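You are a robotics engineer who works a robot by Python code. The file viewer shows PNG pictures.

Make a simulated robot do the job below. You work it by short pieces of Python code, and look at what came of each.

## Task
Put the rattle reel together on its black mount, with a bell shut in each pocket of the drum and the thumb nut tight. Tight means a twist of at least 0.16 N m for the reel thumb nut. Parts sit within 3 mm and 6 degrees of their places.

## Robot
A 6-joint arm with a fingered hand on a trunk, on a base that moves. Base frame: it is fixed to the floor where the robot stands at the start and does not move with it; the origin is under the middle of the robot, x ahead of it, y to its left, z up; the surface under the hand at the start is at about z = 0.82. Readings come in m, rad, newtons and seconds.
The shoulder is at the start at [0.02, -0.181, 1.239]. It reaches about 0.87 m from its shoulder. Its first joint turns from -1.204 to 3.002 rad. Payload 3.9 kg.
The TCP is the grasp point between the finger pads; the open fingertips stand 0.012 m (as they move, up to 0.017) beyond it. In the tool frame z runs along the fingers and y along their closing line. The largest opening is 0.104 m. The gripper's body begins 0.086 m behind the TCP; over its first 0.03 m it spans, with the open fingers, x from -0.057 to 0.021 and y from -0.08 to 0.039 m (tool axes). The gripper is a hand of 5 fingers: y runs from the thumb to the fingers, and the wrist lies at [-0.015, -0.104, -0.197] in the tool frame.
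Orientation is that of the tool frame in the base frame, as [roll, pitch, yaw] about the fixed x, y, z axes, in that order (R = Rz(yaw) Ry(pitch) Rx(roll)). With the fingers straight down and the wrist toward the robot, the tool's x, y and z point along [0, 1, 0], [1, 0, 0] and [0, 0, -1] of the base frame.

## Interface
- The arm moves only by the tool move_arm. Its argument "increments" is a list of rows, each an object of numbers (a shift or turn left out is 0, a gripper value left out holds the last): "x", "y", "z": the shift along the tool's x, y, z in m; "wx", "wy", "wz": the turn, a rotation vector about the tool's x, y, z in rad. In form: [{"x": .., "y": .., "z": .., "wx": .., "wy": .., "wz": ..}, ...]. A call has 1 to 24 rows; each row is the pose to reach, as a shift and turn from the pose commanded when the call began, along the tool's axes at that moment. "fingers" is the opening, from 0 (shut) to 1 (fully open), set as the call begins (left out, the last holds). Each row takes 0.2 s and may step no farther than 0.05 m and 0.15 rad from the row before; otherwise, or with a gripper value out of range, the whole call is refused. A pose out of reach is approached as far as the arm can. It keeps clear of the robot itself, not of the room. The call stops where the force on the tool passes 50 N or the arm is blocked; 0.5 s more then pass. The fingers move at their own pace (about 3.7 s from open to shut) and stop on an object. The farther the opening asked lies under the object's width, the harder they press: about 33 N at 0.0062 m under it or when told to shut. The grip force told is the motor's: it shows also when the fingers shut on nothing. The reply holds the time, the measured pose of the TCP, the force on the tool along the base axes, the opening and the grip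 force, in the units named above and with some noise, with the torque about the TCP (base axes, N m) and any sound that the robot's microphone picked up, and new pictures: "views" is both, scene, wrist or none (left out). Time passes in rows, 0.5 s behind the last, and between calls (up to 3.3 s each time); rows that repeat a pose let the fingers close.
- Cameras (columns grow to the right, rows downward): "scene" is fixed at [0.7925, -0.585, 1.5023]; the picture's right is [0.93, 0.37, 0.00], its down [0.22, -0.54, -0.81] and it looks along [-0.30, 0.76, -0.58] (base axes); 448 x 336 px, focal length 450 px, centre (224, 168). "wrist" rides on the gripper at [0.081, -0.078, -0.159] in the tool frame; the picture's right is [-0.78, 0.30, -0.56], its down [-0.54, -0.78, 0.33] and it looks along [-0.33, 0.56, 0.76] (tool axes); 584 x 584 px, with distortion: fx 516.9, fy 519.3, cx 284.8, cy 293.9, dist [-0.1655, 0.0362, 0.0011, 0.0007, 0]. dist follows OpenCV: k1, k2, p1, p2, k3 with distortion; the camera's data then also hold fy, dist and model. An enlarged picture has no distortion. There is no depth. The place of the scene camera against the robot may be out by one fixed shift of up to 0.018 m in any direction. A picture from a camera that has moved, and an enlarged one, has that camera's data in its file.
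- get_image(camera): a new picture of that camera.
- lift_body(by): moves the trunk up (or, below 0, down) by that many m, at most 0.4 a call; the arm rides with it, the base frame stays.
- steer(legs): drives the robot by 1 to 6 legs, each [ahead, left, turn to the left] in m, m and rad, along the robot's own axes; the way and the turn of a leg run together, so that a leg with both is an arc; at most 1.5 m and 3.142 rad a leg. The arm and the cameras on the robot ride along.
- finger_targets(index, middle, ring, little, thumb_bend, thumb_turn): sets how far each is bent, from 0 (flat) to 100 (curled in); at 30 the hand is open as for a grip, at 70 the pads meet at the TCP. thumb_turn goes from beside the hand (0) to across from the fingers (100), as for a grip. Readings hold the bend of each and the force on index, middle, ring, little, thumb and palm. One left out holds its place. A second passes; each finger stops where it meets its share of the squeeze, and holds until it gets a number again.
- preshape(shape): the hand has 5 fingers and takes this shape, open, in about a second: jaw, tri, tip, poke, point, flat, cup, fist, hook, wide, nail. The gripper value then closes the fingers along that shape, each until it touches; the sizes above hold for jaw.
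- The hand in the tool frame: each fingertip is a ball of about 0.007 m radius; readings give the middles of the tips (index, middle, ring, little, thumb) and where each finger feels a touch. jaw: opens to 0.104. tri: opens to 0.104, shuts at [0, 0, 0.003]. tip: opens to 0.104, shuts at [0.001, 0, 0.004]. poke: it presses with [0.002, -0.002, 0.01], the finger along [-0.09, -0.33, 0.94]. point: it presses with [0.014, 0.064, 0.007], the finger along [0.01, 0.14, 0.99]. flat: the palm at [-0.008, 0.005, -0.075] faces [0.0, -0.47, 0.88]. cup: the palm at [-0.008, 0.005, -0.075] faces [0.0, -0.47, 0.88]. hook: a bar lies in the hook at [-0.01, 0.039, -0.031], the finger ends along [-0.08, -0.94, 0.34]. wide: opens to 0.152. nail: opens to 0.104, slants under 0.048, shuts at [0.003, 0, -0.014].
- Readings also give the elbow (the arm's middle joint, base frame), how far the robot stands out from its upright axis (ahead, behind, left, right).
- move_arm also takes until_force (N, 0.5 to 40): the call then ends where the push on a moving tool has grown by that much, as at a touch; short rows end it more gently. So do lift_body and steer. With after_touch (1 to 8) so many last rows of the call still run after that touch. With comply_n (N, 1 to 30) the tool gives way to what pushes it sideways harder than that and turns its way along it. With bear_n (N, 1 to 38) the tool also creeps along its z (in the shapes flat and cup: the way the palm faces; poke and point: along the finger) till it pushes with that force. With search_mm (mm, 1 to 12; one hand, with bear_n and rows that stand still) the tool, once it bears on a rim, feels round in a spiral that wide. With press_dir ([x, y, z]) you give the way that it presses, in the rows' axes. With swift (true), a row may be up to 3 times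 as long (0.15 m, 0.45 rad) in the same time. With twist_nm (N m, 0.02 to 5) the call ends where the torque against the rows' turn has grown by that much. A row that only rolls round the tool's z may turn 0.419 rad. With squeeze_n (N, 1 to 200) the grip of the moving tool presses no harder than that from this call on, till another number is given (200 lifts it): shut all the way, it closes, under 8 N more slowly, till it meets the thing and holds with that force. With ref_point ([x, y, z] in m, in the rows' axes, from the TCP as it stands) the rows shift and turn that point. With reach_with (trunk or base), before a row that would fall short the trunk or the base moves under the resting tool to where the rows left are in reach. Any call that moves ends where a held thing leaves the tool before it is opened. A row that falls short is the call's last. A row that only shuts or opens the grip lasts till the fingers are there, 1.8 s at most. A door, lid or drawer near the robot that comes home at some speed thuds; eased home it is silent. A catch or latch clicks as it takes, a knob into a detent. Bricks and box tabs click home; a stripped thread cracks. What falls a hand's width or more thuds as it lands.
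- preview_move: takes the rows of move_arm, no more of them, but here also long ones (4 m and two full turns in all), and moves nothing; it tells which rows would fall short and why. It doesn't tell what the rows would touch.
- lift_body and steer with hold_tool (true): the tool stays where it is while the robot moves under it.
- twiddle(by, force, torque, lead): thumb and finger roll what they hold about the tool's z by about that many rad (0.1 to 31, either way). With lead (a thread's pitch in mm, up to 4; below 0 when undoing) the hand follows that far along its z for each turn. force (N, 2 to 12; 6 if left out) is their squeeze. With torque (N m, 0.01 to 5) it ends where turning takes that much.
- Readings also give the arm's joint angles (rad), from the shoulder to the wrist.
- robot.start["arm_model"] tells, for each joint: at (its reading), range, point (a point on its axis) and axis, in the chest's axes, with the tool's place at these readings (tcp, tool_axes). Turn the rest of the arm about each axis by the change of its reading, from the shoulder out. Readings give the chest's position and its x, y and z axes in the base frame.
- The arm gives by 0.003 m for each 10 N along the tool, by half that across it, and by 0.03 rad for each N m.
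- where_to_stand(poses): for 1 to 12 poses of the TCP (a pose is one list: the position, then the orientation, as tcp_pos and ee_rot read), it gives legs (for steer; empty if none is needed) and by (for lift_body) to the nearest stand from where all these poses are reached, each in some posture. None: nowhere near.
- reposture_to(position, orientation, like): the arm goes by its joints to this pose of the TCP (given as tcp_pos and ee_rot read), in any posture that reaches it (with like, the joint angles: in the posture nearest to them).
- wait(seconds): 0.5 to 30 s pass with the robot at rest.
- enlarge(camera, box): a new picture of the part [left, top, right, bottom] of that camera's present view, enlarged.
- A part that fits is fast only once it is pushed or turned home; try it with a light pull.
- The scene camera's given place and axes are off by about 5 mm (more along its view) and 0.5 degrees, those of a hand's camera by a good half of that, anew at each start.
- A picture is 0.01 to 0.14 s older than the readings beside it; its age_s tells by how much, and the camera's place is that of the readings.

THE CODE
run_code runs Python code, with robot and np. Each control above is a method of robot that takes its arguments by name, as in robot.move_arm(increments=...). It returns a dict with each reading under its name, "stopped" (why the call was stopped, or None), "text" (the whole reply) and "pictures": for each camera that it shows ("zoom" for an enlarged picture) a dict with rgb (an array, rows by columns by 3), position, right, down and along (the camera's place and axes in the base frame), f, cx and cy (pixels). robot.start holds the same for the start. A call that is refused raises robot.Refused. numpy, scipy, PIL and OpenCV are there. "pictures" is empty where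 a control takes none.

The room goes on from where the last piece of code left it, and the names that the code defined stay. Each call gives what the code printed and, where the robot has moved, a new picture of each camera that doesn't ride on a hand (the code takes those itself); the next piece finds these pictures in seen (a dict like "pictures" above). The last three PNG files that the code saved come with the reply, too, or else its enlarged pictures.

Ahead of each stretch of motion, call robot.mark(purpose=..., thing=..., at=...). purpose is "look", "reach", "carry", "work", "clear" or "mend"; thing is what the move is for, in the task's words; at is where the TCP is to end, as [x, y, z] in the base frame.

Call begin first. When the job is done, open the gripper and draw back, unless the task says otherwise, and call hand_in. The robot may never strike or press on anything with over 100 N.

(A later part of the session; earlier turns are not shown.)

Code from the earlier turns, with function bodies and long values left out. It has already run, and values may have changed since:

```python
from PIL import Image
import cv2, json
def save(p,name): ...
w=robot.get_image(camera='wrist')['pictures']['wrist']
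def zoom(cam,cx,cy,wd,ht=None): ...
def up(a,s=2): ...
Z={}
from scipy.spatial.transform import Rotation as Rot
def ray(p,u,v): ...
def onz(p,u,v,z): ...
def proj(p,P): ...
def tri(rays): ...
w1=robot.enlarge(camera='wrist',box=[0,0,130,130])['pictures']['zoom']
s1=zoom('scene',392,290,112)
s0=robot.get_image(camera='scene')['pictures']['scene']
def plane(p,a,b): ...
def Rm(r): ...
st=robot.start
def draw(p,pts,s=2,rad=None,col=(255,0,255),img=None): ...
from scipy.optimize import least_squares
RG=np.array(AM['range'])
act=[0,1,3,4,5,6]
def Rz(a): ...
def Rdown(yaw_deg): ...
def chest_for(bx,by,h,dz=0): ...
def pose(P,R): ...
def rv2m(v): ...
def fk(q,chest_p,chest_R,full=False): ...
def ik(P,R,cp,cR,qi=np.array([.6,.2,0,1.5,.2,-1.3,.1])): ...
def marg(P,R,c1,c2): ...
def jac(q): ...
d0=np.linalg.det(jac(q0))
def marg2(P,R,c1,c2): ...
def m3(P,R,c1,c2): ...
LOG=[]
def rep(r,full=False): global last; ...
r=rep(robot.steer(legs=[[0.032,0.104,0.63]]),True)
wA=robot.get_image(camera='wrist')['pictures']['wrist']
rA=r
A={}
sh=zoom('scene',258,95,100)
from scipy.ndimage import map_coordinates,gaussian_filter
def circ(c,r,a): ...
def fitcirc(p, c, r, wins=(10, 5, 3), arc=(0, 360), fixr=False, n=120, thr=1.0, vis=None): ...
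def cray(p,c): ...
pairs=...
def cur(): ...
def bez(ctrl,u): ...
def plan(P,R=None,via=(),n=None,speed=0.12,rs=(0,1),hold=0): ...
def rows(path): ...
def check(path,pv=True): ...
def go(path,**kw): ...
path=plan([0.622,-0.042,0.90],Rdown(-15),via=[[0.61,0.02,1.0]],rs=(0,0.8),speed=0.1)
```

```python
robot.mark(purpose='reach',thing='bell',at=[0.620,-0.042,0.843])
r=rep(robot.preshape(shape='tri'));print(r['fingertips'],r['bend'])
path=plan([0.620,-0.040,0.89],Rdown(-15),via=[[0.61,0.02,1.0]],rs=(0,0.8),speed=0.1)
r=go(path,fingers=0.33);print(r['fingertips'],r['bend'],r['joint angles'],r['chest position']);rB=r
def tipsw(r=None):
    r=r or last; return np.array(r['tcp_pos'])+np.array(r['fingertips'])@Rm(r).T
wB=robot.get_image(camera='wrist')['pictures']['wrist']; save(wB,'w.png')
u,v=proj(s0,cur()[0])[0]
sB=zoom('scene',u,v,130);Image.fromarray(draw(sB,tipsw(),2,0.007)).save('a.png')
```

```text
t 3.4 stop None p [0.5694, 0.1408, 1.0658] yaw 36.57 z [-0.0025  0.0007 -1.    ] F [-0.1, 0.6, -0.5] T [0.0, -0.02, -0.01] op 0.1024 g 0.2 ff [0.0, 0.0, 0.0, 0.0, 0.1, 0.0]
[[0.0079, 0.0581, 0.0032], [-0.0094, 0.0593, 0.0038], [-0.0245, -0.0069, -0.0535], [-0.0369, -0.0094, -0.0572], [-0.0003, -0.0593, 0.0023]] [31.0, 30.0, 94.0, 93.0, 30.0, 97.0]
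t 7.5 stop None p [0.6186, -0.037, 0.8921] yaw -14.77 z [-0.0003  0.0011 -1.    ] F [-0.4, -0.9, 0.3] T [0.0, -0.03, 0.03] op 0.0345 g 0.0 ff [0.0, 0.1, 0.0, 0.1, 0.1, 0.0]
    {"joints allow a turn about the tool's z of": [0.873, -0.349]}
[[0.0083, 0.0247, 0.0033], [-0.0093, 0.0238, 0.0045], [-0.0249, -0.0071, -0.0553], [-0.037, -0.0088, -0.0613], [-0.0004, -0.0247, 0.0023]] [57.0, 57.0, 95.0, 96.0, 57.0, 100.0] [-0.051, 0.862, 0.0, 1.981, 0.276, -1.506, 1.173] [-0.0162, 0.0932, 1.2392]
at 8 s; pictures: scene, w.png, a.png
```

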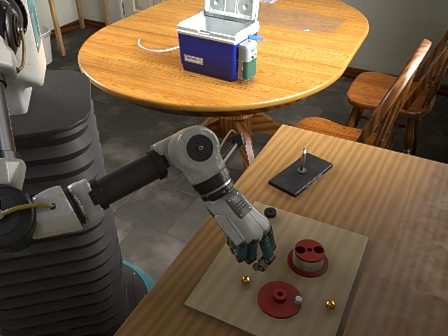

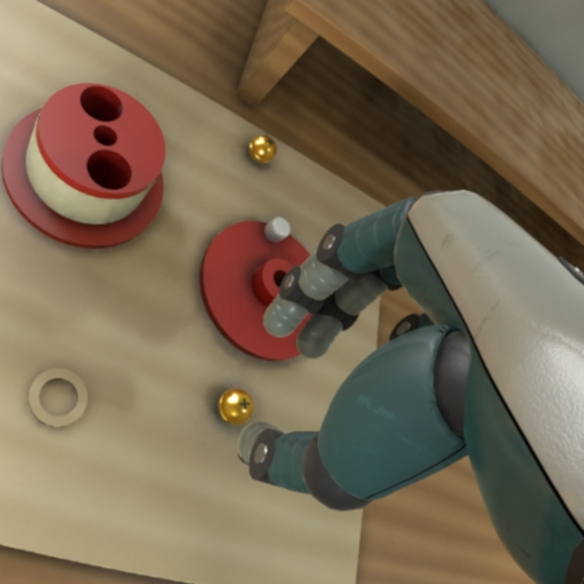

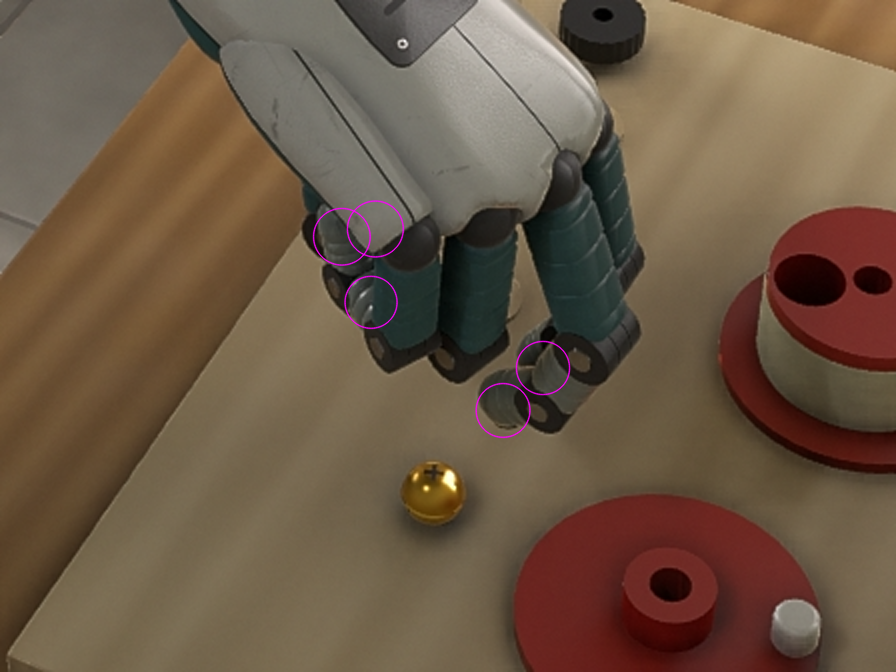

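```python
g=robot.get_image(camera='wrist');print(g.keys(),g['text'])
def camR(p):
    M=np.array([p['right'],p['down'],p['along']]).T;U,_,Vt=np.linalg.svd(M);return U@Vt
for r_,p_ in [(st,w),(rA,wA),(rB,wB),(rB,g['pictures']['wrist'])]:
    print(Rm(r_).T@(p_['position']-r_['tcp_pos']),Rot.from_matrix(Rm(r_).T@camR(p_)).as_rotvec(),p_['position'])
def zat(cam,P,wd,ref=None):
    ref=ref or (s0 if cam=='scene' else robot.get_image(camera='wrist')['pictures']['wrist'])
    u,v=proj(ref,np.array(P,float))[0]; H,W=ref['rgb'].shape[:2]; ht=wd*H/W
    return zoom(cam,float(np.clip(u,wd/2,W-wd/2)),float(np.clip(v,ht/2,H-ht/2)),wd)
B={}
B['bell1']=zoom('wrist',236,406,100);B['bell2']=zoom('wrist',262,130,100);B['drum']=zoom('wrist',92,165,184);B['plate']=zoom('wrist',272,288,160);B['ring2']=zoom('wrist',58,397,100);B['shelf']=zoom('wrist',280,60,120)
def strip(ims,name): Image.fromarray(np.hstack([np.asarray(i['rgb'] if isinstance(i,dict) else i) for i in ims]).astype(np.uint8)).save(name)
strip([B['bell1'],B['bell2'],B['ring2']],'a.png');strip([B['drum'],B['plate'],B['shelf']],'b.png')
```

```text
dict_keys(['stopped', 'text', 'taken', 'pictures']) taken
[ 0.0812 -0.0799 -0.1573] [-0.6758  0.671   2.504 ] [ 0.4003 -0.2328  1.2232]
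[ 0.0817 -0.0788 -0.1576] [-0.672   0.6722  2.5054] [0.4577 0.1609 1.2234]
[ 0.0808 -0.08   -0.159 ] [-0.6739  0.6702  2.5063] [0.5619 0.0613 1.0512]
[ 0.0808 -0.08   -0.159 ] [-0.6739  0.6702  2.5063] [0.5619 0.0613 1.0512]
at 8 s; pictures: a.png, b.png
```

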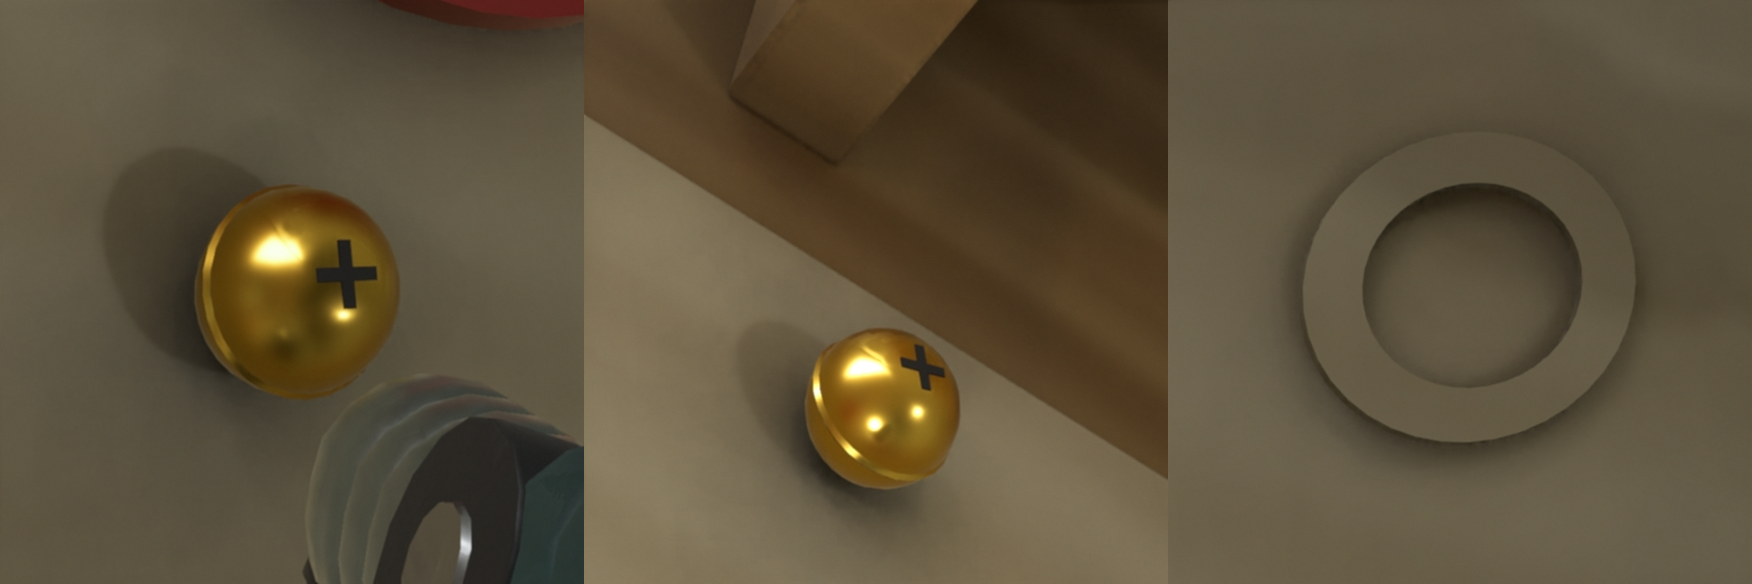

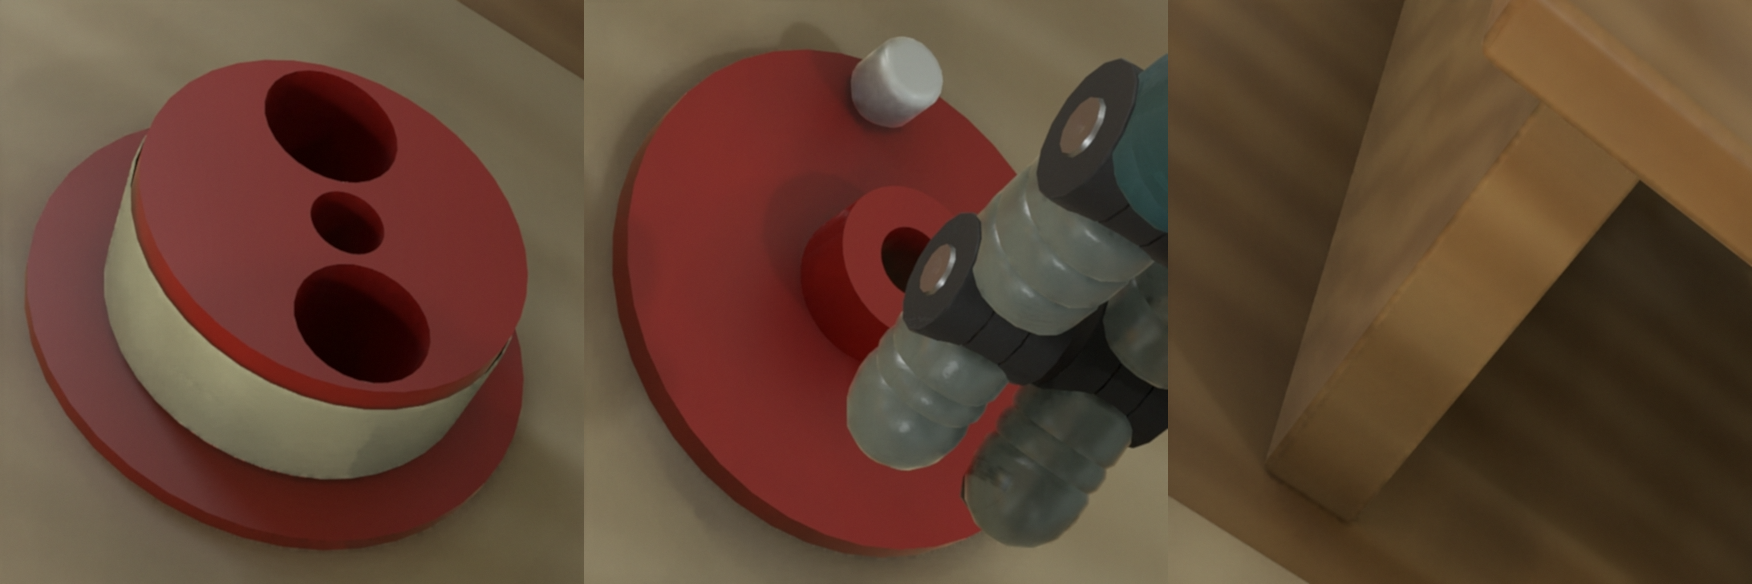

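```python
OBS=[]  # (picture,name,u,v,sigma_px)
def ob(p,n,u,v,s=1.5): OBS.append(({k:x for k,x in p.items() if k!='rgb'},n,u,v,s))
for k,(a,b) in pairs.items():
    s=3 if k in('c1','shoulder') else 1.5
    ob(a[0],k,a[1],a[2],s/1.5);ob(b[0],k,b[1],b[2],s)
ob(w1,'bell2top',106,34);ob(w1,'bell2',101.5,61,2)
ob(B['bell2'],'bell2',883-584,408.5);ob(B['bell2'],'bell2top',922.5-584,368)
ob(B['bell1'],'bell1',297,292);ob(B['bell1'],'bell1top',347,274)
ob(Z['wash'],'bell1',(1285-896)/2,568.5/2,1);ob(Z['wash'],'bell1top',(1286.5-896)/2,527/2,1)
ob(Z['bell'],'knob',(960-896)/2,312/2,2);ob(w1,'knob',17,193,4);ob(A['plate'],'knob',1511-1168,404,3);ob(B['plate'],'knob',912-584,69,3)
ob(s1,'shelf',229/2,187/2,2);ob(B['shelf'],'shelf',1525-1168,-3,6)
ob(s0,'c2',1106/3,712/3,.6);ob(A['c2'],'c2',1463-1168,270,3)
ob(Z['mount'],'m1',523/2,146/2,2);ob(A['mountall'],'m1',106,51,2);ob(Z['mount'],'m2',882/2,306/2,2);ob(A['mountall'],'m2',344,101,2)
vs={}
def obc(p,key,n,c,r,arc=(0,360),wins=(10,5,3),s=0.7):
    if key not in vs: vs[key]=cv2.resize(np.asarray(p['rgb']).astype(np.uint8),None,fx=584/p['rgb'].shape[0],fy=584/p['rgb'].shape[0],interpolation=cv2.INTER_CUBIC)
    c,r,q=fitcirc(p,c,r,arc=arc,wins=wins,vis=vs[key]);print(key,n,c,'r %.2f'%(r*1e3),q)
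    ob(p,n,*proj(p,c)[0],s);return c,r
p=Z['drum']
obc(p,'sd','dtop',onz(p,469/2,220/2,.864),.0295,arc=(60,300));obc(p,'sd','pk1',onz(p,342/2,220/2,.864),.01);obc(p,'sd','pk2',onz(p,597/2,221/2,.864),.01);obc(p,'sd','dtop',onz(p,469/2,220/2,.864),.0054,wins=(5,3))
obc(p,'sd','dfl',onz(p,447/2,375/2,.832),.0405,arc=[(-120,120)],wins=(5,3,3))
p=B['drum']
obc(p,'wd','dtop',onz(p,347,222,.864),.0295,arc=(60,300));obc(p,'wd','pk1',onz(p,362,322,.864),.01);obc(p,'wd','pk2',onz(p,331,125,.864),.01);obc(p,'wd','dtop',onz(p,347,222,.864),.0054)
p=Z['wash'];obc(p,'sr','ring2',onz(p,(1383-896)/2,166/2,.832),.0072,wins=(3,2,2))
p=B['ring2'];obc(p,'wr','ring2',onz(p,1470-1168,286,.832),.011)
p=Z['plate'];obc(p,'sp','hub',onz(p,(1319-896)/2,278/2,.847),.0054,wins=(5,3));obc(p,'sp','hub',onz(p,(1319-896)/2,278/2,.847),.012,wins=(5,3));obc(p,'sp','disc',onz(p,(1313-896)/2,343/2,.833),.0405,arc=(90,270))
p=B['plate'];obc(p,'wp','hub',onz(p,912-584,262,.847),.012,arc=(-150,20),s=2)
strip([vs['sd'],vs['wd']],'a.png');strip([vs['sp'],vs['wp']],'b.png');strip([vs['sr'],vs['wr']],'c.png')
```

```text
sd dtop [0.7149 0.0532 0.864 ] r 29.33 75/80
sd pk1 [0.6983 0.0467 0.864 ] r 10.19 120/120
sd pk2 [0.7313 0.0597 0.864 ] r 10.19 120/120
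sd dtop [0.7148 0.0532 0.864 ] r 5.55 120/120
sd dfl [0.7146 0.0547 0.832 ] r 40.58 73/80
wd dtop [0.7147 0.0472 0.864 ] r 28.60 69/80
wd pk1 [0.6987 0.0407 0.864 ] r 9.93 120/120
wd pk2 [0.7308 0.0536 0.864 ] r 9.93 120/120
wd dtop [0.7148 0.0472 0.864 ] r 5.42 120/120
sr ring2 [0.605  0.0364 0.832 ] r 8.01 120/120
wr ring2 [0.6078 0.0303 0.832 ] r 11.88 120/120
sp hub [ 0.6889 -0.0572  0.847 ] r 5.57 120/120
sp hub [ 0.6889 -0.0573  0.847 ] r 12.18 120/120
sp disc [ 0.6885 -0.0556  0.833 ] r 40.43 56/60
wp hub [ 0.6902 -0.0604  0.847 ] r 11.90 56/56
at 8 s; pictures: a.png, b.png, c.png
```

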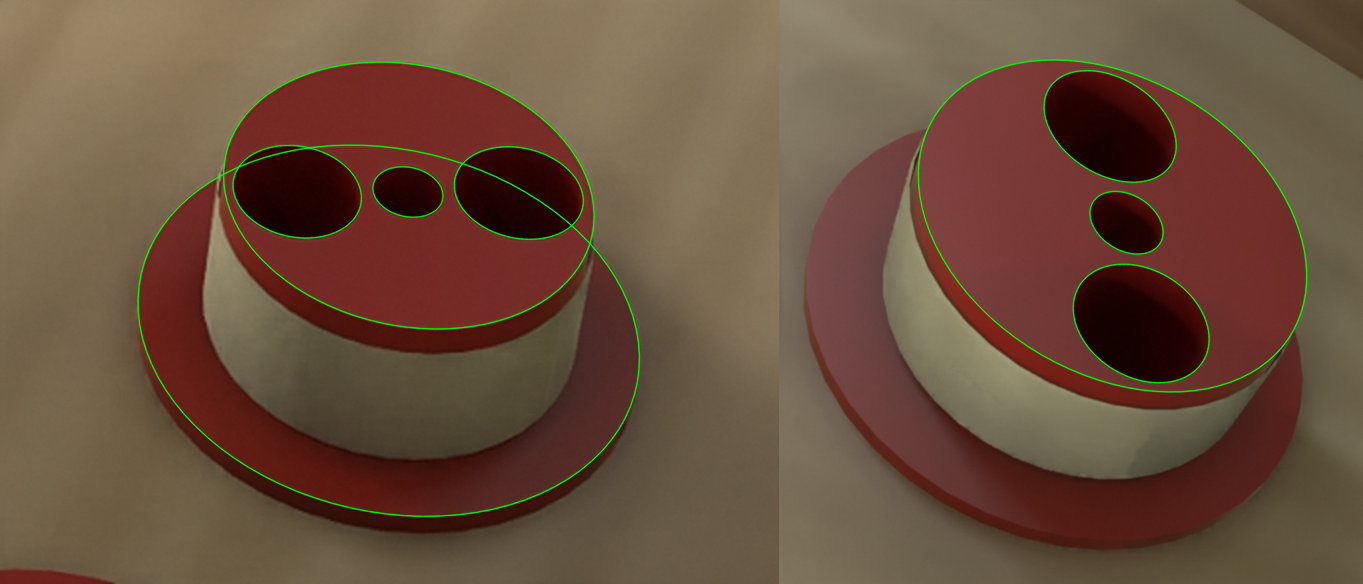

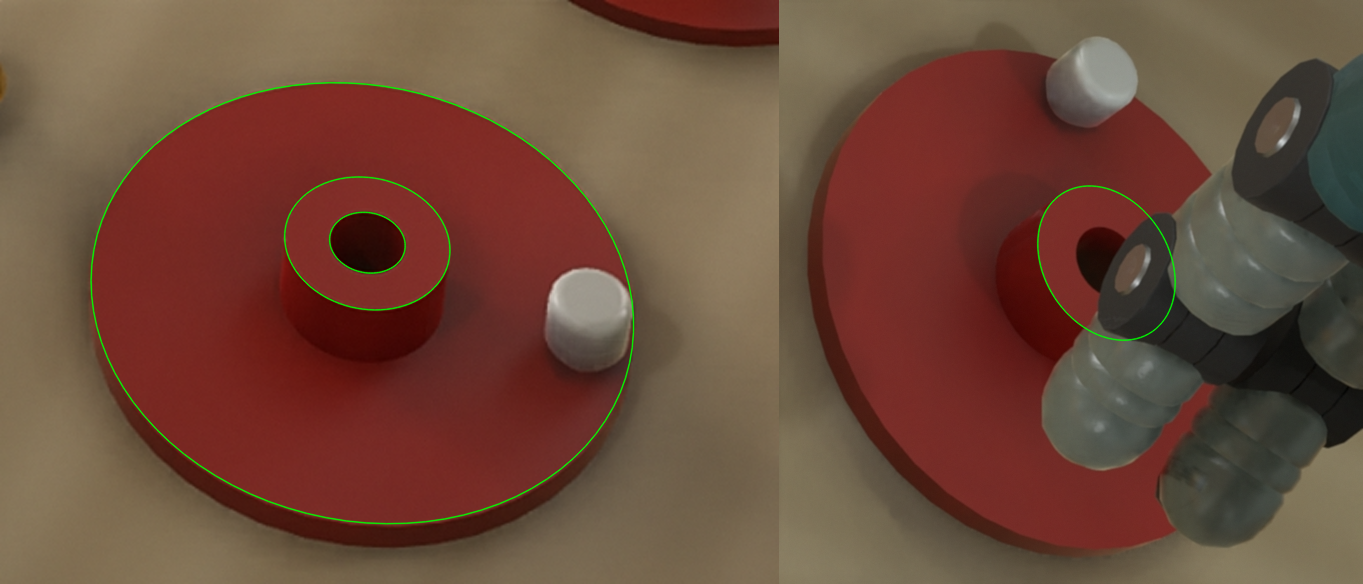

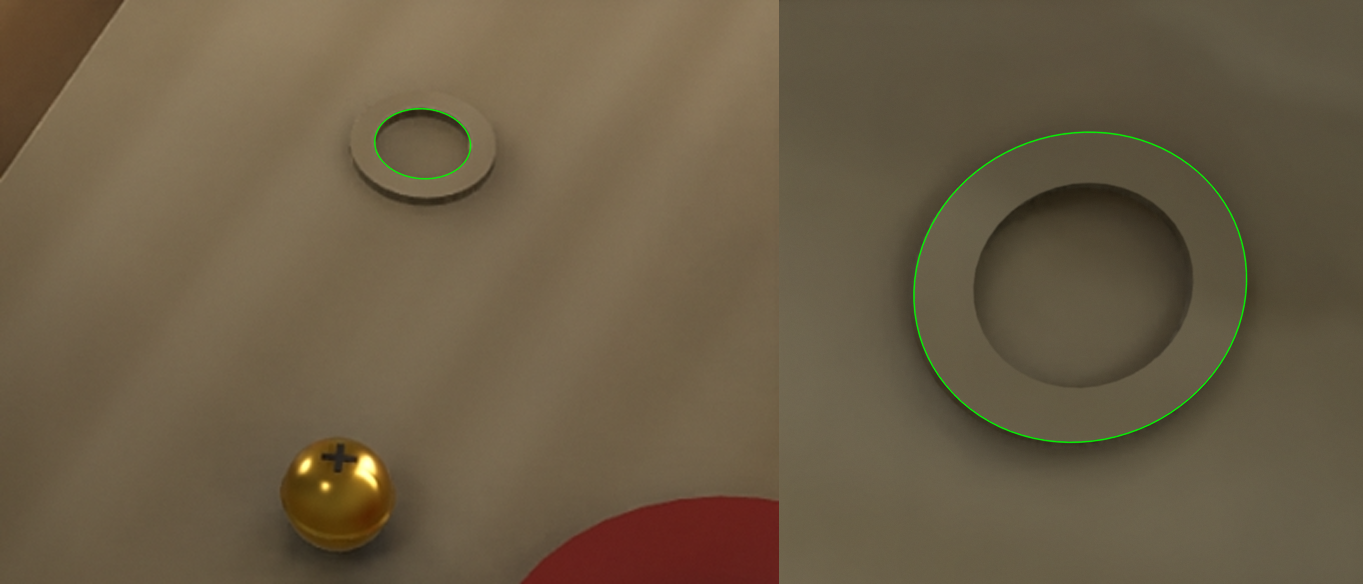

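```python
CAMLOG=[(st,w),(rA,wA),(rB,wB)]
Rtc=Rot.from_matrix([Rm(r_).T@camR(p_) for r_,p_ in CAMLOG]).mean().as_matrix(); ctc=np.array([0.081,-0.0784,-0.1586])
def toolpose(p):
    R=camR(p)@Rtc.T; return np.array(p['position'])-R@ctc,R
print([ (toolpose(p_)[0],r_['tcp_pos']) for r_,p_ in CAMLOG])
def isscene(p): return abs(p['position'][2]-1.5023)<1e-3 and abs(p['position'][1]+.585)<1e-3
CAL=np.zeros(12)
def fix(p,cal=None,extra=None):
    cal=CAL if cal is None else cal
    x=cal[:6] if isscene(p) else cal[6:12]
    if extra is not None: x=x+extra
    R=p.get('R'); R=camR(p) if R is None else R
    R2=R@rv2m(x[3:]);q=dict(p);q['position']=p['position']+R@x[:3];q['right'],q['down'],q['along']=R2.T;q['R']=R2
    return q
tb,Rb=toolpose(wB)
KNOWN=[(B['plate'],tb+Rb@np.array(rB['fingertips'][0]),321,412,7),(B['plate'],tb+Rb@np.array(rB['fingertips'][1]),443,485,7)]
SIZE=[]  # (picture,name,radius name,angular radius)
def sz(p,n,rn,c,r): SIZE.append((p,n,rn,r/np.linalg.norm(np.array(c)-p['position'])))
sz(Z['drum'],'dtop','Rd',[0.7149,0.0532,0.864],.02933);sz(B['drum'],'dtop','Rd',[0.7147,0.0472,0.864],.0286)
VERT=[('tip','collar'),('shoulder','collar'),('bell1','bell1top'),('bell2','bell2top'),('dtop','dfl'),('hub','disc')]
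LEVEL=[('bell1','bell2'),('ring','ring2'),('c1','c2'),('m1','m2'),('pk1','pk2'),('pk1','dtop')]
ZK=[]
def BA(verbose=True):
    global CAL,PTS
    names=sorted({o[1] for o in OBS});ix={n:i for i,n in enumerate(names)}
    for o in OBS: o[0].setdefault('R',camR(o[0]))
    views=sorted({tuple(o[0]['position']) for o in OBS if not isscene(o[0])});vi={v:i for i,v in enumerate(views)}
    P0=[]
    for n in names:
        os_=[o for o in OBS if o[1]==n]
        P0.append(tri([ray(fix(o[0]),o[2],o[3]) for o in os_])[0] if len({tuple(o[0]['position']) for o in os_})>1 else onz(fix(os_[0][0]),os_[0][2],os_[0][3],.835))
    nv=len(views)
    def f(x):
        cal=x[:12];ex=x[12:12+6*nv].reshape(-1,6);P=x[12+6*nv:].reshape(-1,3);res=[];cache={}
        def F(p):
            k=tuple(p['position'])
            if k not in cache: cache[k]=fix(p,cal,ex[vi[k]] if k in vi else None)
            q=dict(p);q.update({a:cache[k][a] for a in('position','right','down','along')});return q
        for p,n,u,v,s in OBS: res+=list((proj(F(p),P[ix[n]])[0]-[u,v])/s)
        for p,X,u,v,s in KNOWN: res+=list((proj(F(p),X)[0]-[u,v])/s)
        for rn in sorted({s[2] for s in SIZE}):
            rr=np.array([a*np.linalg.norm(P[ix[n]]-F(p)['position']) for p,n,r2,a in SIZE if r2==rn]);res+=list((rr/rr.mean()-1)/0.002)
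        for a,b in VERT: res+=list((P[ix[a]]-P[ix[b]])[:2]/0.0002)
        for a,b in LEVEL: res.append((P[ix[a]]-P[ix[b]])[2]/0.0002)
        for a,z,s in ZK: res.append((P[ix[a]][2]-z)/s)
        res+=list(cal/np.array([.009,.009,.011,.007,.007,.007,.002,.002,.003,.004,.004,.004]))
        res+=list((ex/np.array([.0003]*3+[.0006]*3)).ravel())
        return np.array(res)
    so=least_squares(f,np.r_[CAL,np.zeros(6*nv),np.ravel(P0)],x_scale=1e-3,loss='soft_l1',f_scale=2)
    CAL=so.x[:12];P=so.x[12+6*nv:].reshape(-1,3);PTS=dict(zip(names,P))
    sd=np.sqrt(np.diag(np.linalg.pinv(so.jac.T@so.jac)))
    print('cost',so.cost,len(so.fun),'\ncal',CAL,'\nsd ',sd[:12])
    if verbose:
        print(so.x[12:12+6*nv].reshape(-1,6))
        for n in names: print(n,PTS[n],sd[12+6*nv:].reshape(-1,3)[ix[n]])
        print('big',[(o[1],isscene(o[0]),np.round(so.fun[2*i:2*i+2],1)) for i,o in enumerate(OBS) if np.abs(so.fun[2*i:2*i+2]).max()>2])
        print('known',so.fun[2*len(OBS):2*len(OBS)+2*len(KNOWN)])
        print([ (r2,round(a*np.linalg.norm(PTS[n]-fix(p)['position'])*1e3,2)) for p,n,r2,a in SIZE])
BA()
```

```text
[(array([ 0.4786, -0.3138,  1.0645]), [0.48, -0.3137, 1.0657]), (array([0.5684, 0.1429, 1.0644]), [0.5693, 0.1423, 1.0655]), (array([ 0.6168, -0.0368,  0.8924]), [0.6186, -0.037, 0.8921])]
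cost 8.878987874875254 160 
cal [ 0.0009  0.0005  0.0072 -0.0055 -0.0025 -0.001  -0.002   0.0013 -0.004
 -0.0038  0.0014  0.0011] 
sd  [0.0025 0.0033 0.003  0.0035 0.0028 0.0027 0.0008 0.0008 0.0017 0.0025
 0.0022 0.0014]
[[-0.     -0.0001 -0.0001  0.0002 -0.0001  0.0001]
 [ 0.0001  0.     -0.0002 -0.0001  0.0002 -0.0001]
 [-0.0001  0.0001  0.0002 -0.0002 -0.      0.    ]]
bell1 [ 0.6184 -0.0473  0.8358] [0.0009 0.0011 0.002 ]
bell1top [ 0.6184 -0.0473  0.8441] [0.0009 0.0011 0.002 ]
bell2 [ 0.776  -0.0422  0.8357] [0.0013 0.0014 0.002 ]
bell2top [ 0.776  -0.0423  0.8437] [0.0013 0.0014 0.002 ]
c1 [0.5575 0.1863 0.8273] [0.0012 0.0008 0.0024]
c2 [0.8158 0.1655 0.8273] [0.002  0.0012 0.0024]
collar [0.6293 0.3339 0.8376] [0.0017 0.001  0.0026]
dfl [0.7136 0.0492 0.8315] [0.0013 0.001  0.0022]
disc [ 0.6881 -0.0598  0.8329] [0.0011 0.0013 0.0021]
dtop [0.7136 0.0492 0.8618] [0.0013 0.001  0.002 ]
hub [ 0.6881 -0.0598  0.8449] [0.001  0.0012 0.002 ]
knob [ 0.7209 -0.0565  0.8443] [0.0012 0.0013 0.002 ]
m1 [0.6219 0.4262 0.8307] [0.0019 0.0015 0.0029]
m2 [0.6953 0.3994 0.8307] [0.0021 0.0015 0.0029]
nut [0.6044 0.1503 0.842 ] [0.0012 0.0008 0.0022]
pk1 [0.6973 0.0427 0.8618] [0.0012 0.001  0.002 ]
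pk2 [0.7299 0.0557 0.8618] [0.0014 0.001  0.002 ]
ring [0.6114 0.1119 0.8298] [0.0011 0.0008 0.0022]
ring2 [0.6047 0.0324 0.8297] [0.0009 0.0009 0.0021]
shelf [ 0.8172 -0.0116  0.9077] [0.0017 0.0015 0.002 ]
shoulder [0.6294 0.3338 0.8892] [0.0017 0.001  0.0024]
tip [0.6293 0.3338 0.9012] [0.0017 0.001  0.0023]
big []
known [ 0.8056 -0.7821 -0.7861  1.4223]
[('Rd', np.float64(29.06)), ('Rd', np.float64(29.1))]
at 8 s; pictures: none, as the robot has not moved
```

```python
def snap():
    global W
    W=robot.get_image(camera='wrist')['pictures']['wrist'];return W
def cur(): return toolpose(snap())
def yawof(R): return np.degrees(np.arctan2(R[1,1],R[0,1]))
def post(r):
    rep(r);p,R=cur();CAMLOG.append((LOG[-1],{k:v for k,v in W.items() if k!='rgb'}))
    print('   cam tcp',p,'yaw %.2f'%yawof(R),R[:,2],'tips',[r['fingertips'][i] for i in (0,1,4)]);return r
def go(path,**kw): return post(robot.move_arm(increments=rows(path),**kw))
def tipsw():
    p,R=toolpose(W);return p+np.array(last['fingertips'])@R.T
print(cur())
Rg=Rdown(-15);Pg=PTS['bell1']-Rg@np.array([-0.0005,0.0014,0]);Pg[2]=0.844
r=go(plan(Pg,Rg,via=[Pg+[0,0,0.03]],n=6),fingers=0.26)
C={'bell1':zat('wrist',PTS['bell1'],160,fix(W))}
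sC=zat('scene',PTS['bell1'],74)
strip([draw(fix(C['bell1']),PTS['bell1'],1,0.008,(0,255,0),draw(fix(C['bell1']),tipsw(),1,0.007)),W],'a.png')
Image.fromarray(draw(fix(sC),tipsw(),2,0.007)).save('b.png')
```

```text
(array([ 0.6168, -0.0368,  0.8924]), array([[ 0.2559,  0.9667, -0.0009],
       [ 0.9667, -0.2559,  0.0014],
       [ 0.0012, -0.0012, -1.    ]]))
t 9.1 stop None p [0.6171, -0.0467, 0.8429] yaw -15.17 z [ 0.001  -0.0023 -1.    ] F [0.4, 0.6, 0.1] T [-0.02, 0.08, 0.0] op 0.0255 g 0.2 ff [0.0, 0.0, 0.1, 0.0, 0.0, 0.0]
    {"joints allow a turn about the tool's z of": [1.047, -1.047]}
   cam tcp [ 0.6171 -0.0459  0.8429] yaw -15.28 [ 0.0006 -0.0031 -1.    ] tips [[0.0098, 0.0201, 0.0044], [-0.0091, 0.0207, 0.0045], [-0.0004, -0.0213, 0.0033]]
at 9 s; pictures: scene, a.png, b.png
```

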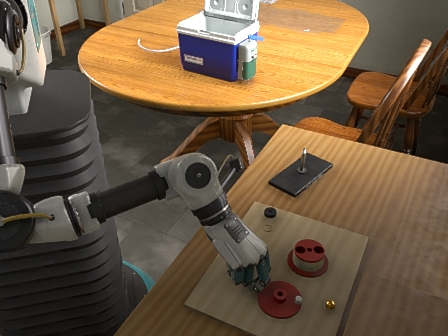

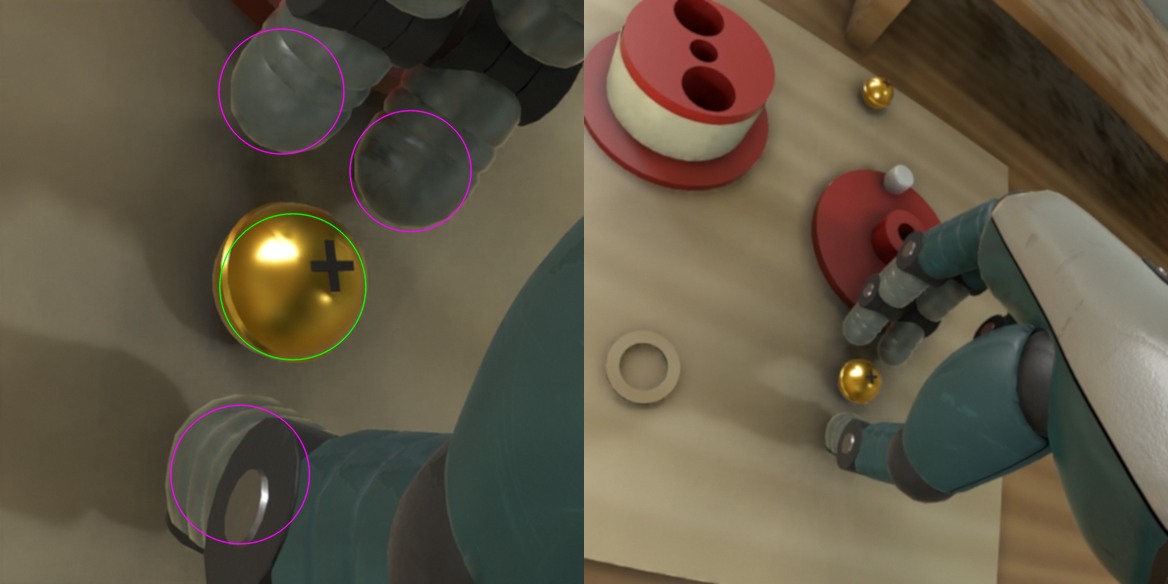

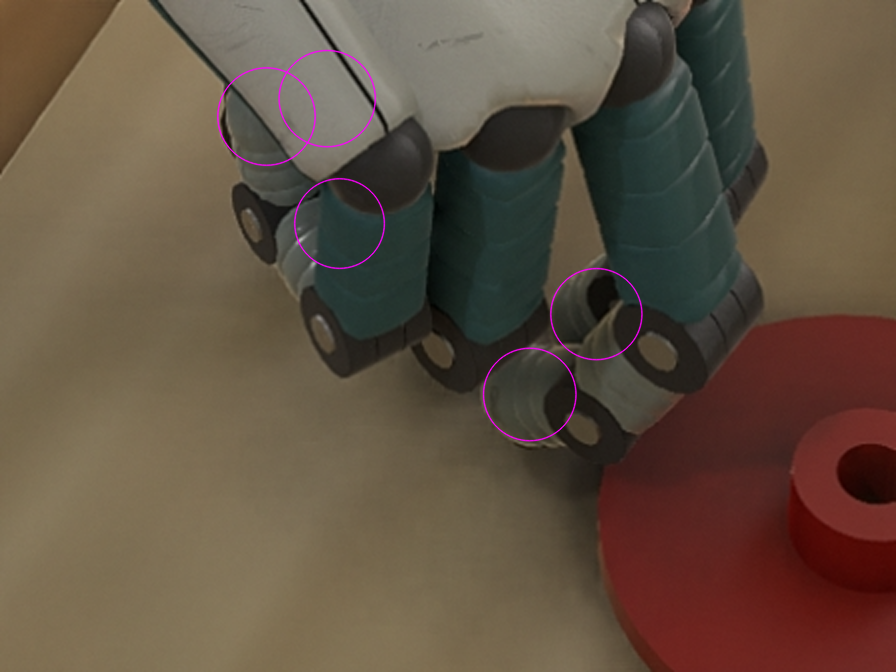

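```python
ob(C['bell1'],'bell1',289,281);ob(C['bell1'],'bell1top',332.5,266)
C['drum']=zoom('wrist',115,92,184);C['ring2']=zoom('wrist',60,368,110)
p=C['drum'];vs.pop('wd',None)
def obc2(p,n,r,arc=(0,360),wins=(10,5,3),key=None):
    u,v=proj(fix(p),PTS[n])[0]; return obc(p,key or n,n,onz(p,u,v,PTS[n][2]),r,arc,wins)
c,rr=obc2(p,'dtop',.029,(60,300));sz(p,'dtop','Rd',c,rr);obc2(p,'pk1',.01);obc2(p,'dtop',.0055);obc2(C['ring2'],'ring2',.012)
r=post(robot.move_arm(increments=[dict(z=0.0006*k,y=0.0001*k) for k in range(1,9)],until_force=2.0));print(r['text'])
```

```text
dtop dtop [0.716  0.047  0.8618] r 28.74 60/80
pk1 pk1 [0.6999 0.0405 0.8618] r 9.99 120/120
dtop dtop [0.7161 0.0469 0.8618] r 5.46 120/120
ring2 ring2 [0.6085 0.0301 0.8297] r 11.94 120/120
t 11.2 stop stopped in row 8: the force on the tool changed by as much as was asked; the commanded pose now lies on the row's line, as far along as the tool got p [0.6197, -0.0475, 0.8414] yaw -15.17 z [ 0.001  -0.0023 -1.    ] F [0.4, 0.0, 1.1] T [0.0, -0.02, 0.01] op 0.0259 g 0.0 ff [0.4, 0.1, 0.0, 0.1, 1.1, 0.0]
    {'touch': [[0.0127, 0.0211, 0.0125], None, None, None, [0.0038, -0.0242, 0.0119]], "joints allow a turn about the tool's z of": [1.047, -1.047], 'stopped in row 8': "the force on the tool changed by as much as was asked; the commanded pose now lies on the row's line, as far along as the tool got"}
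   cam tcp [ 0.6186 -0.0472  0.8398] yaw -15.28 [ 0.0005 -0.005  -1.    ] tips [[0.0098, 0.0201, 0.0044], [-0.0091, 0.0207, 0.0045], [-0.0004, -0.0213, 0.0033]]
clock: 11.2
tcp_pos: [0.6197, -0.0475, 0.8414]
ee_rot: [3.14, 0.002, 1.306]
contact_force: [0.4, 0.0, 1.1]
ft_torque: [0.0, -0.02, 0.01]
opening: 0.0259
grasp_force: 0.0
shape: tri
bend: [59.0, 59.0, 95.0, 96.0, 60.0, 100.0]
finger forces: [0.4, 0.1, 0.0, 0.1, 1.1, 0.0]
fingertips: [[0.0098, 0.0201, 0.0044], [-0.0091, 0.0207, 0.0045], [-0.025, -0.0067, -0.056], [-0.037, -0.0088, -0.0613], [-0.0004, -0.0213, 0.0033]]
touch: [[0.0127, 0.0211, 0.0125], -, -, -, [0.0038, -0.0242, 0.0119]]
joint angles: [-0.077, 0.757, 0.0, 1.866, 0.171, -1.386, 1.129]
elbow: [0.2605, -0.2063, 0.9949]
joints allow a turn about the tool's z of: [1.047, -1.047]
trunk travel left (down, up): [-0.343, 0.114]
robot x, y, heading: [-0.0026, 0.1095, 0.636]
stands out: [0.451, 0.32, 0.286, 0.553]
chest position: [-0.0164, 0.0933, 1.2392]
chest axes: [[0.8024, 0.5958, -0.0358], [-0.5961, 0.8029, 0.0035], [0.0308, 0.0186, 0.9994]]
stopped in row 8: the force on the tool changed by as much as was asked; the commanded pose now lies on the row's line, as far along as the tool got
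at 11 s; pictures: scene, 051_zoom.png, 052_zoom.png
```

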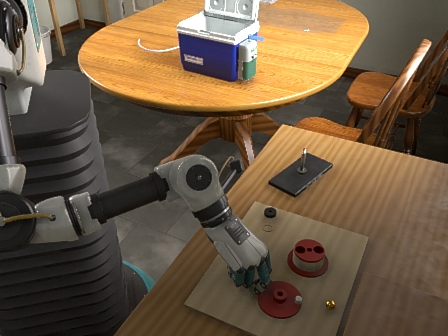

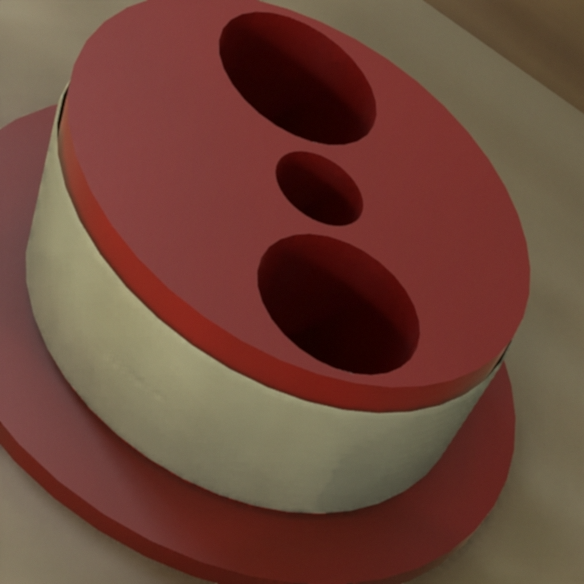

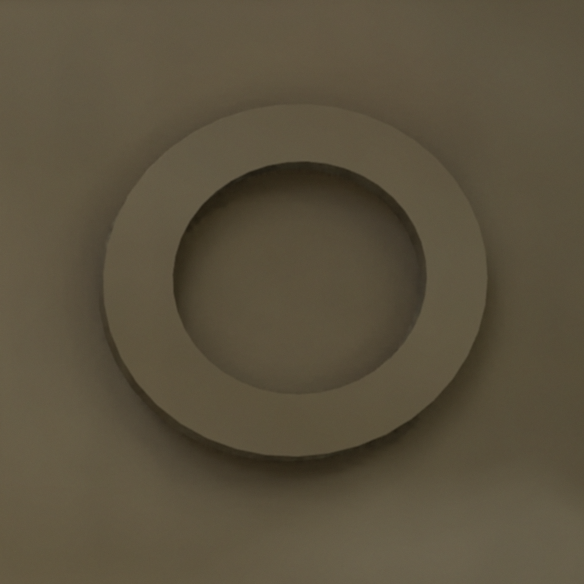

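```python
r=post(robot.move_arm(increments=[dict(z=-0.0005)]*5,fingers=0.0,squeeze_n=6));print(r['text'])
g1=zoom('wrist',275,380,160)
strip([draw(fix(g1),tipsw(),1,0.007),W],'a.png')
ZK=[('c1',0.8278,0.0005)];BA()
```

```text
t 13.3 stop None p [0.6193, -0.0475, 0.8419] yaw -15.17 z [ 0.001  -0.0023 -1.    ] F [-0.6, -1.3, -0.4] T [0.01, -0.01, -0.03] op 0.0055 g 6.2 ff [4.3, 3.9, 0.0, 0.1, 6.3, 0.0]
    {'mean force': [0.11, 0.28, -0.12], 'touch': [[0.0054, 0.0046, 0.0036], [-0.0065, 0.0068, 0.0044], None, None, [-0.0001, -0.007, 0.0034]], "joints allow a turn about the tool's z of": [1.047, -1.047]}
   cam tcp [ 0.6182 -0.0472  0.8402] yaw -15.29 [ 0.0009 -0.0055 -1.    ] tips [[0.0088, 0.0081, 0.0047], [-0.0087, 0.0111, 0.0044], [-0.0001, -0.0127, 0.0032]]
clock: 13.3
tcp_pos: [0.6193, -0.0475, 0.8419]
ee_rot: [3.14, 0.002, 1.306]
contact_force: [-0.6, -1.3, -0.4]
mean force: [0.11, 0.28, -0.12]
ft_torque: [0.01, -0.01, -0.03]
opening: 0.0055
grasp_force: 6.2
shape: tri
bend: [68.0, 67.0, 100.0, 100.0, 68.0, 100.0]
finger forces: [4.3, 3.9, 0.0, 0.1, 6.3, 0.0]
fingertips: [[0.0088, 0.0081, 0.0047], [-0.0087, 0.0111, 0.0044], [-0.0248, -0.0066, -0.0636], [-0.0373, -0.0063, -0.0689], [-0.0001, -0.0127, 0.0032]]
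touch: [[0.0054, 0.0046, 0.0036], [-0.0065, 0.0068, 0.0044], -, -, [-0.0001, -0.007, 0.0034]]
joint angles: [-0.079, 0.759, 0.0, 1.869, 0.171, -1.388, 1.131]
elbow: [0.2605, -0.2063, 0.9949]
joints allow a turn about the tool's z of: [1.047, -1.047]
trunk travel left (down, up): [-0.343, 0.114]
robot x, y, heading: [-0.0026, 0.1095, 0.636]
stands out: [0.448, 0.32, 0.286, 0.552]
chest position: [-0.0162, 0.0933, 1.2392]
chest axes: [[0.8023, 0.5958, -0.0359], [-0.5961, 0.8029, 0.0036], [0.031, 0.0185, 0.9993]]
cost 10.97861181450472 180 
cal [ 0.0013  0.0011  0.0072 -0.0048 -0.0028 -0.0012 -0.0017  0.0016 -0.0043
 -0.0031  0.0013  0.0012] 
sd  [0.0023 0.0033 0.0025 0.0031 0.0024 0.0025 0.0007 0.0007 0.0009 0.0017
 0.002  0.0013]
[[-0.     -0.0001 -0.      0.0002 -0.0001  0.0001]
 [ 0.      0.     -0.0001 -0.0001  0.0002 -0.0001]
 [-0.0002 -0.0001  0.0005 -0.0001 -0.0001  0.0003]
 [ 0.0001  0.0002 -0.0002 -0.      0.0001 -0.0003]]
bell1 [ 0.6185 -0.0472  0.8359] [0.0006 0.0007 0.0009]
bell1top [ 0.6185 -0.0473  0.8443] [0.0006 0.0007 0.0009]
bell2 [ 0.7761 -0.0422  0.8359] [0.0009 0.0009 0.0009]
bell2top [ 0.7761 -0.0422  0.844 ] [0.0009 0.0009 0.0009]
c1 [0.5575 0.1862 0.8278] [0.0008 0.0008 0.0005]
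c2 [0.8158 0.1655 0.8277] [0.0013 0.001  0.0005]
collar [0.6293 0.3338 0.838 ] [0.001  0.0009 0.0011]
dfl [0.7137 0.0492 0.8317] [0.0008 0.0007 0.0009]
disc [ 0.6882 -0.0598  0.8331] [0.0007 0.0008 0.0009]
dtop [0.7137 0.0492 0.862 ] [0.0008 0.0007 0.0008]
hub [ 0.6882 -0.0598  0.8451] [0.0007 0.0008 0.0009]
knob [ 0.721  -0.0565  0.8445] [0.0009 0.0008 0.001 ]
m1 [0.6218 0.4261 0.8312] [0.0013 0.0015 0.0015]
m2 [0.6952 0.3993 0.8312] [0.0014 0.0015 0.0015]
nut [0.6045 0.1503 0.8423] [0.0008 0.0006 0.0009]
pk1 [0.6974 0.0427 0.862 ] [0.0008 0.0007 0.0008]
pk2 [0.73   0.0557 0.862 ] [0.0009 0.0007 0.0008]
ring [0.6114 0.1119 0.83  ] [0.0007 0.0006 0.0008]
ring2 [0.6048 0.0324 0.83  ] [0.0006 0.0006 0.0008]
shelf [ 0.8173 -0.0116  0.9079] [0.0013 0.0011 0.0011]
shoulder [0.6293 0.3338 0.8895] [0.0011 0.001  0.0011]
tip [0.6293 0.3338 0.9015] [0.001 0.001 0.001]
big []
known [ 0.6853 -0.6803 -0.8963  1.5223]
[('Rd', np.float64(29.05)), ('Rd', np.float64(29.13)), ('Rd', np.float64(29.0))]
at 13 s; pictures: scene, a.png
```

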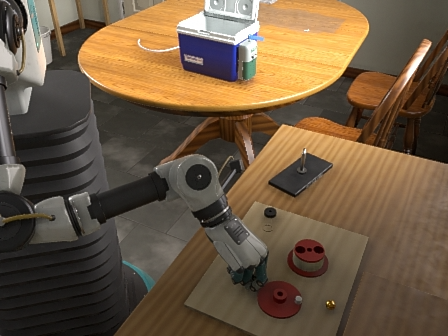

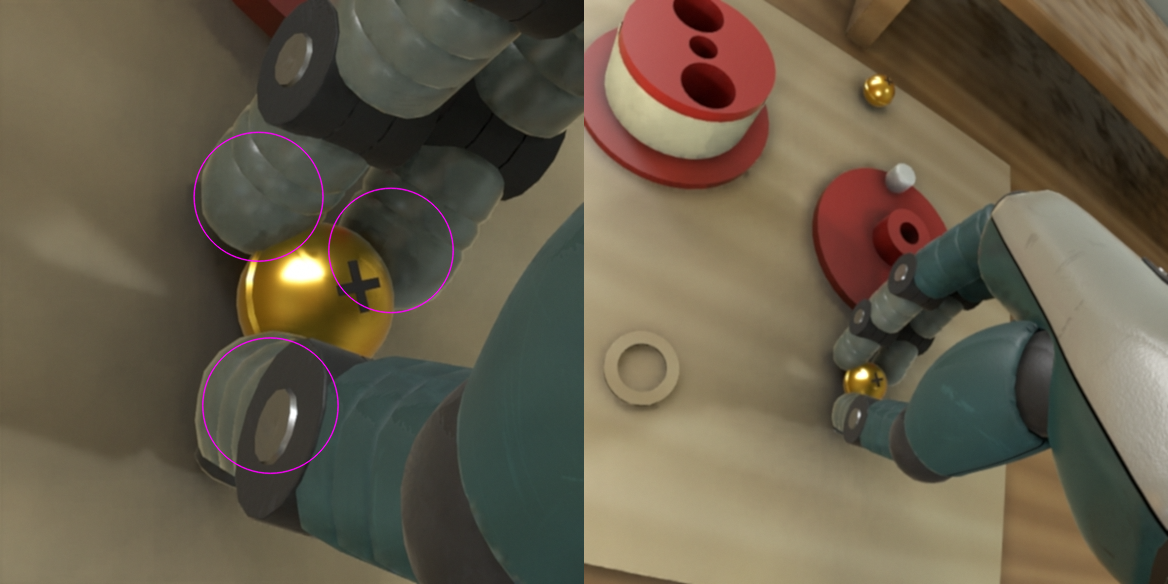

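```python
Rg=Rdown(-15);Pg=PTS['pk1']-Rg@np.array([-0.001,0,0]);Pg[2]=0.8772
robot.mark(purpose='carry',thing='bell',at=list(map(float,Pg)))
p0,_=cur()
r=go(plan(Pg,Rg,via=[p0+[0,0,0.075],Pg+[0,0,0.035]],n=12))
def ring(p,c,r,img,col=(0,255,0)):
    k=img.shape[0]/p['rgb'].shape[0]
    cv2.polylines(img,[np.round((proj(fix(p),circ(c,r,np.linspace(0,6.284,90)))*k-.5)*16).astype(np.int32)],True,col,1,cv2.LINE_AA,4);return img
g1=zoom('wrist',275,380,160)
strip([ring(g1,PTS['pk1'],.01,draw(fix(g1),PTS['pk1']+[0,0,cur()[0][2]-0.004-0.862],1,0.0082)),W],'a.png')
Image.fromarray(up(zat('scene',PTS['pk1'],74)['rgb'])).save('b.png')
```

```text
t 15.7 stop stopped in row 11: the held thing left the tool; the commanded pose is now the measured one p [0.6977, 0.0396, 0.8874] yaw -14.77 z [-0.005  -0.0008 -1.    ] F [0.3, -0.9, -0.7] T [0.01, 0.02, -0.04] op 0.0 g 3.9 ff [0.0, 0.0, 0.0, 0.0, 0.0, 0.0]
    {"joints allow a turn about the tool's z of": [1.571, -2.094], 'stopped in row 11': 'the held thing left the tool; the commanded pose is now the measured one'}
   cam tcp [0.697  0.0412 0.8876] yaw -14.72 [-0.0018  0.0022 -1.    ] tips [[0.0092, 0.0046, 0.0036], [-0.0089, 0.0057, 0.0042], [0.0005, -0.0065, 0.0049]]
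at 16 s; pictures: scene, a.png, b.png
```

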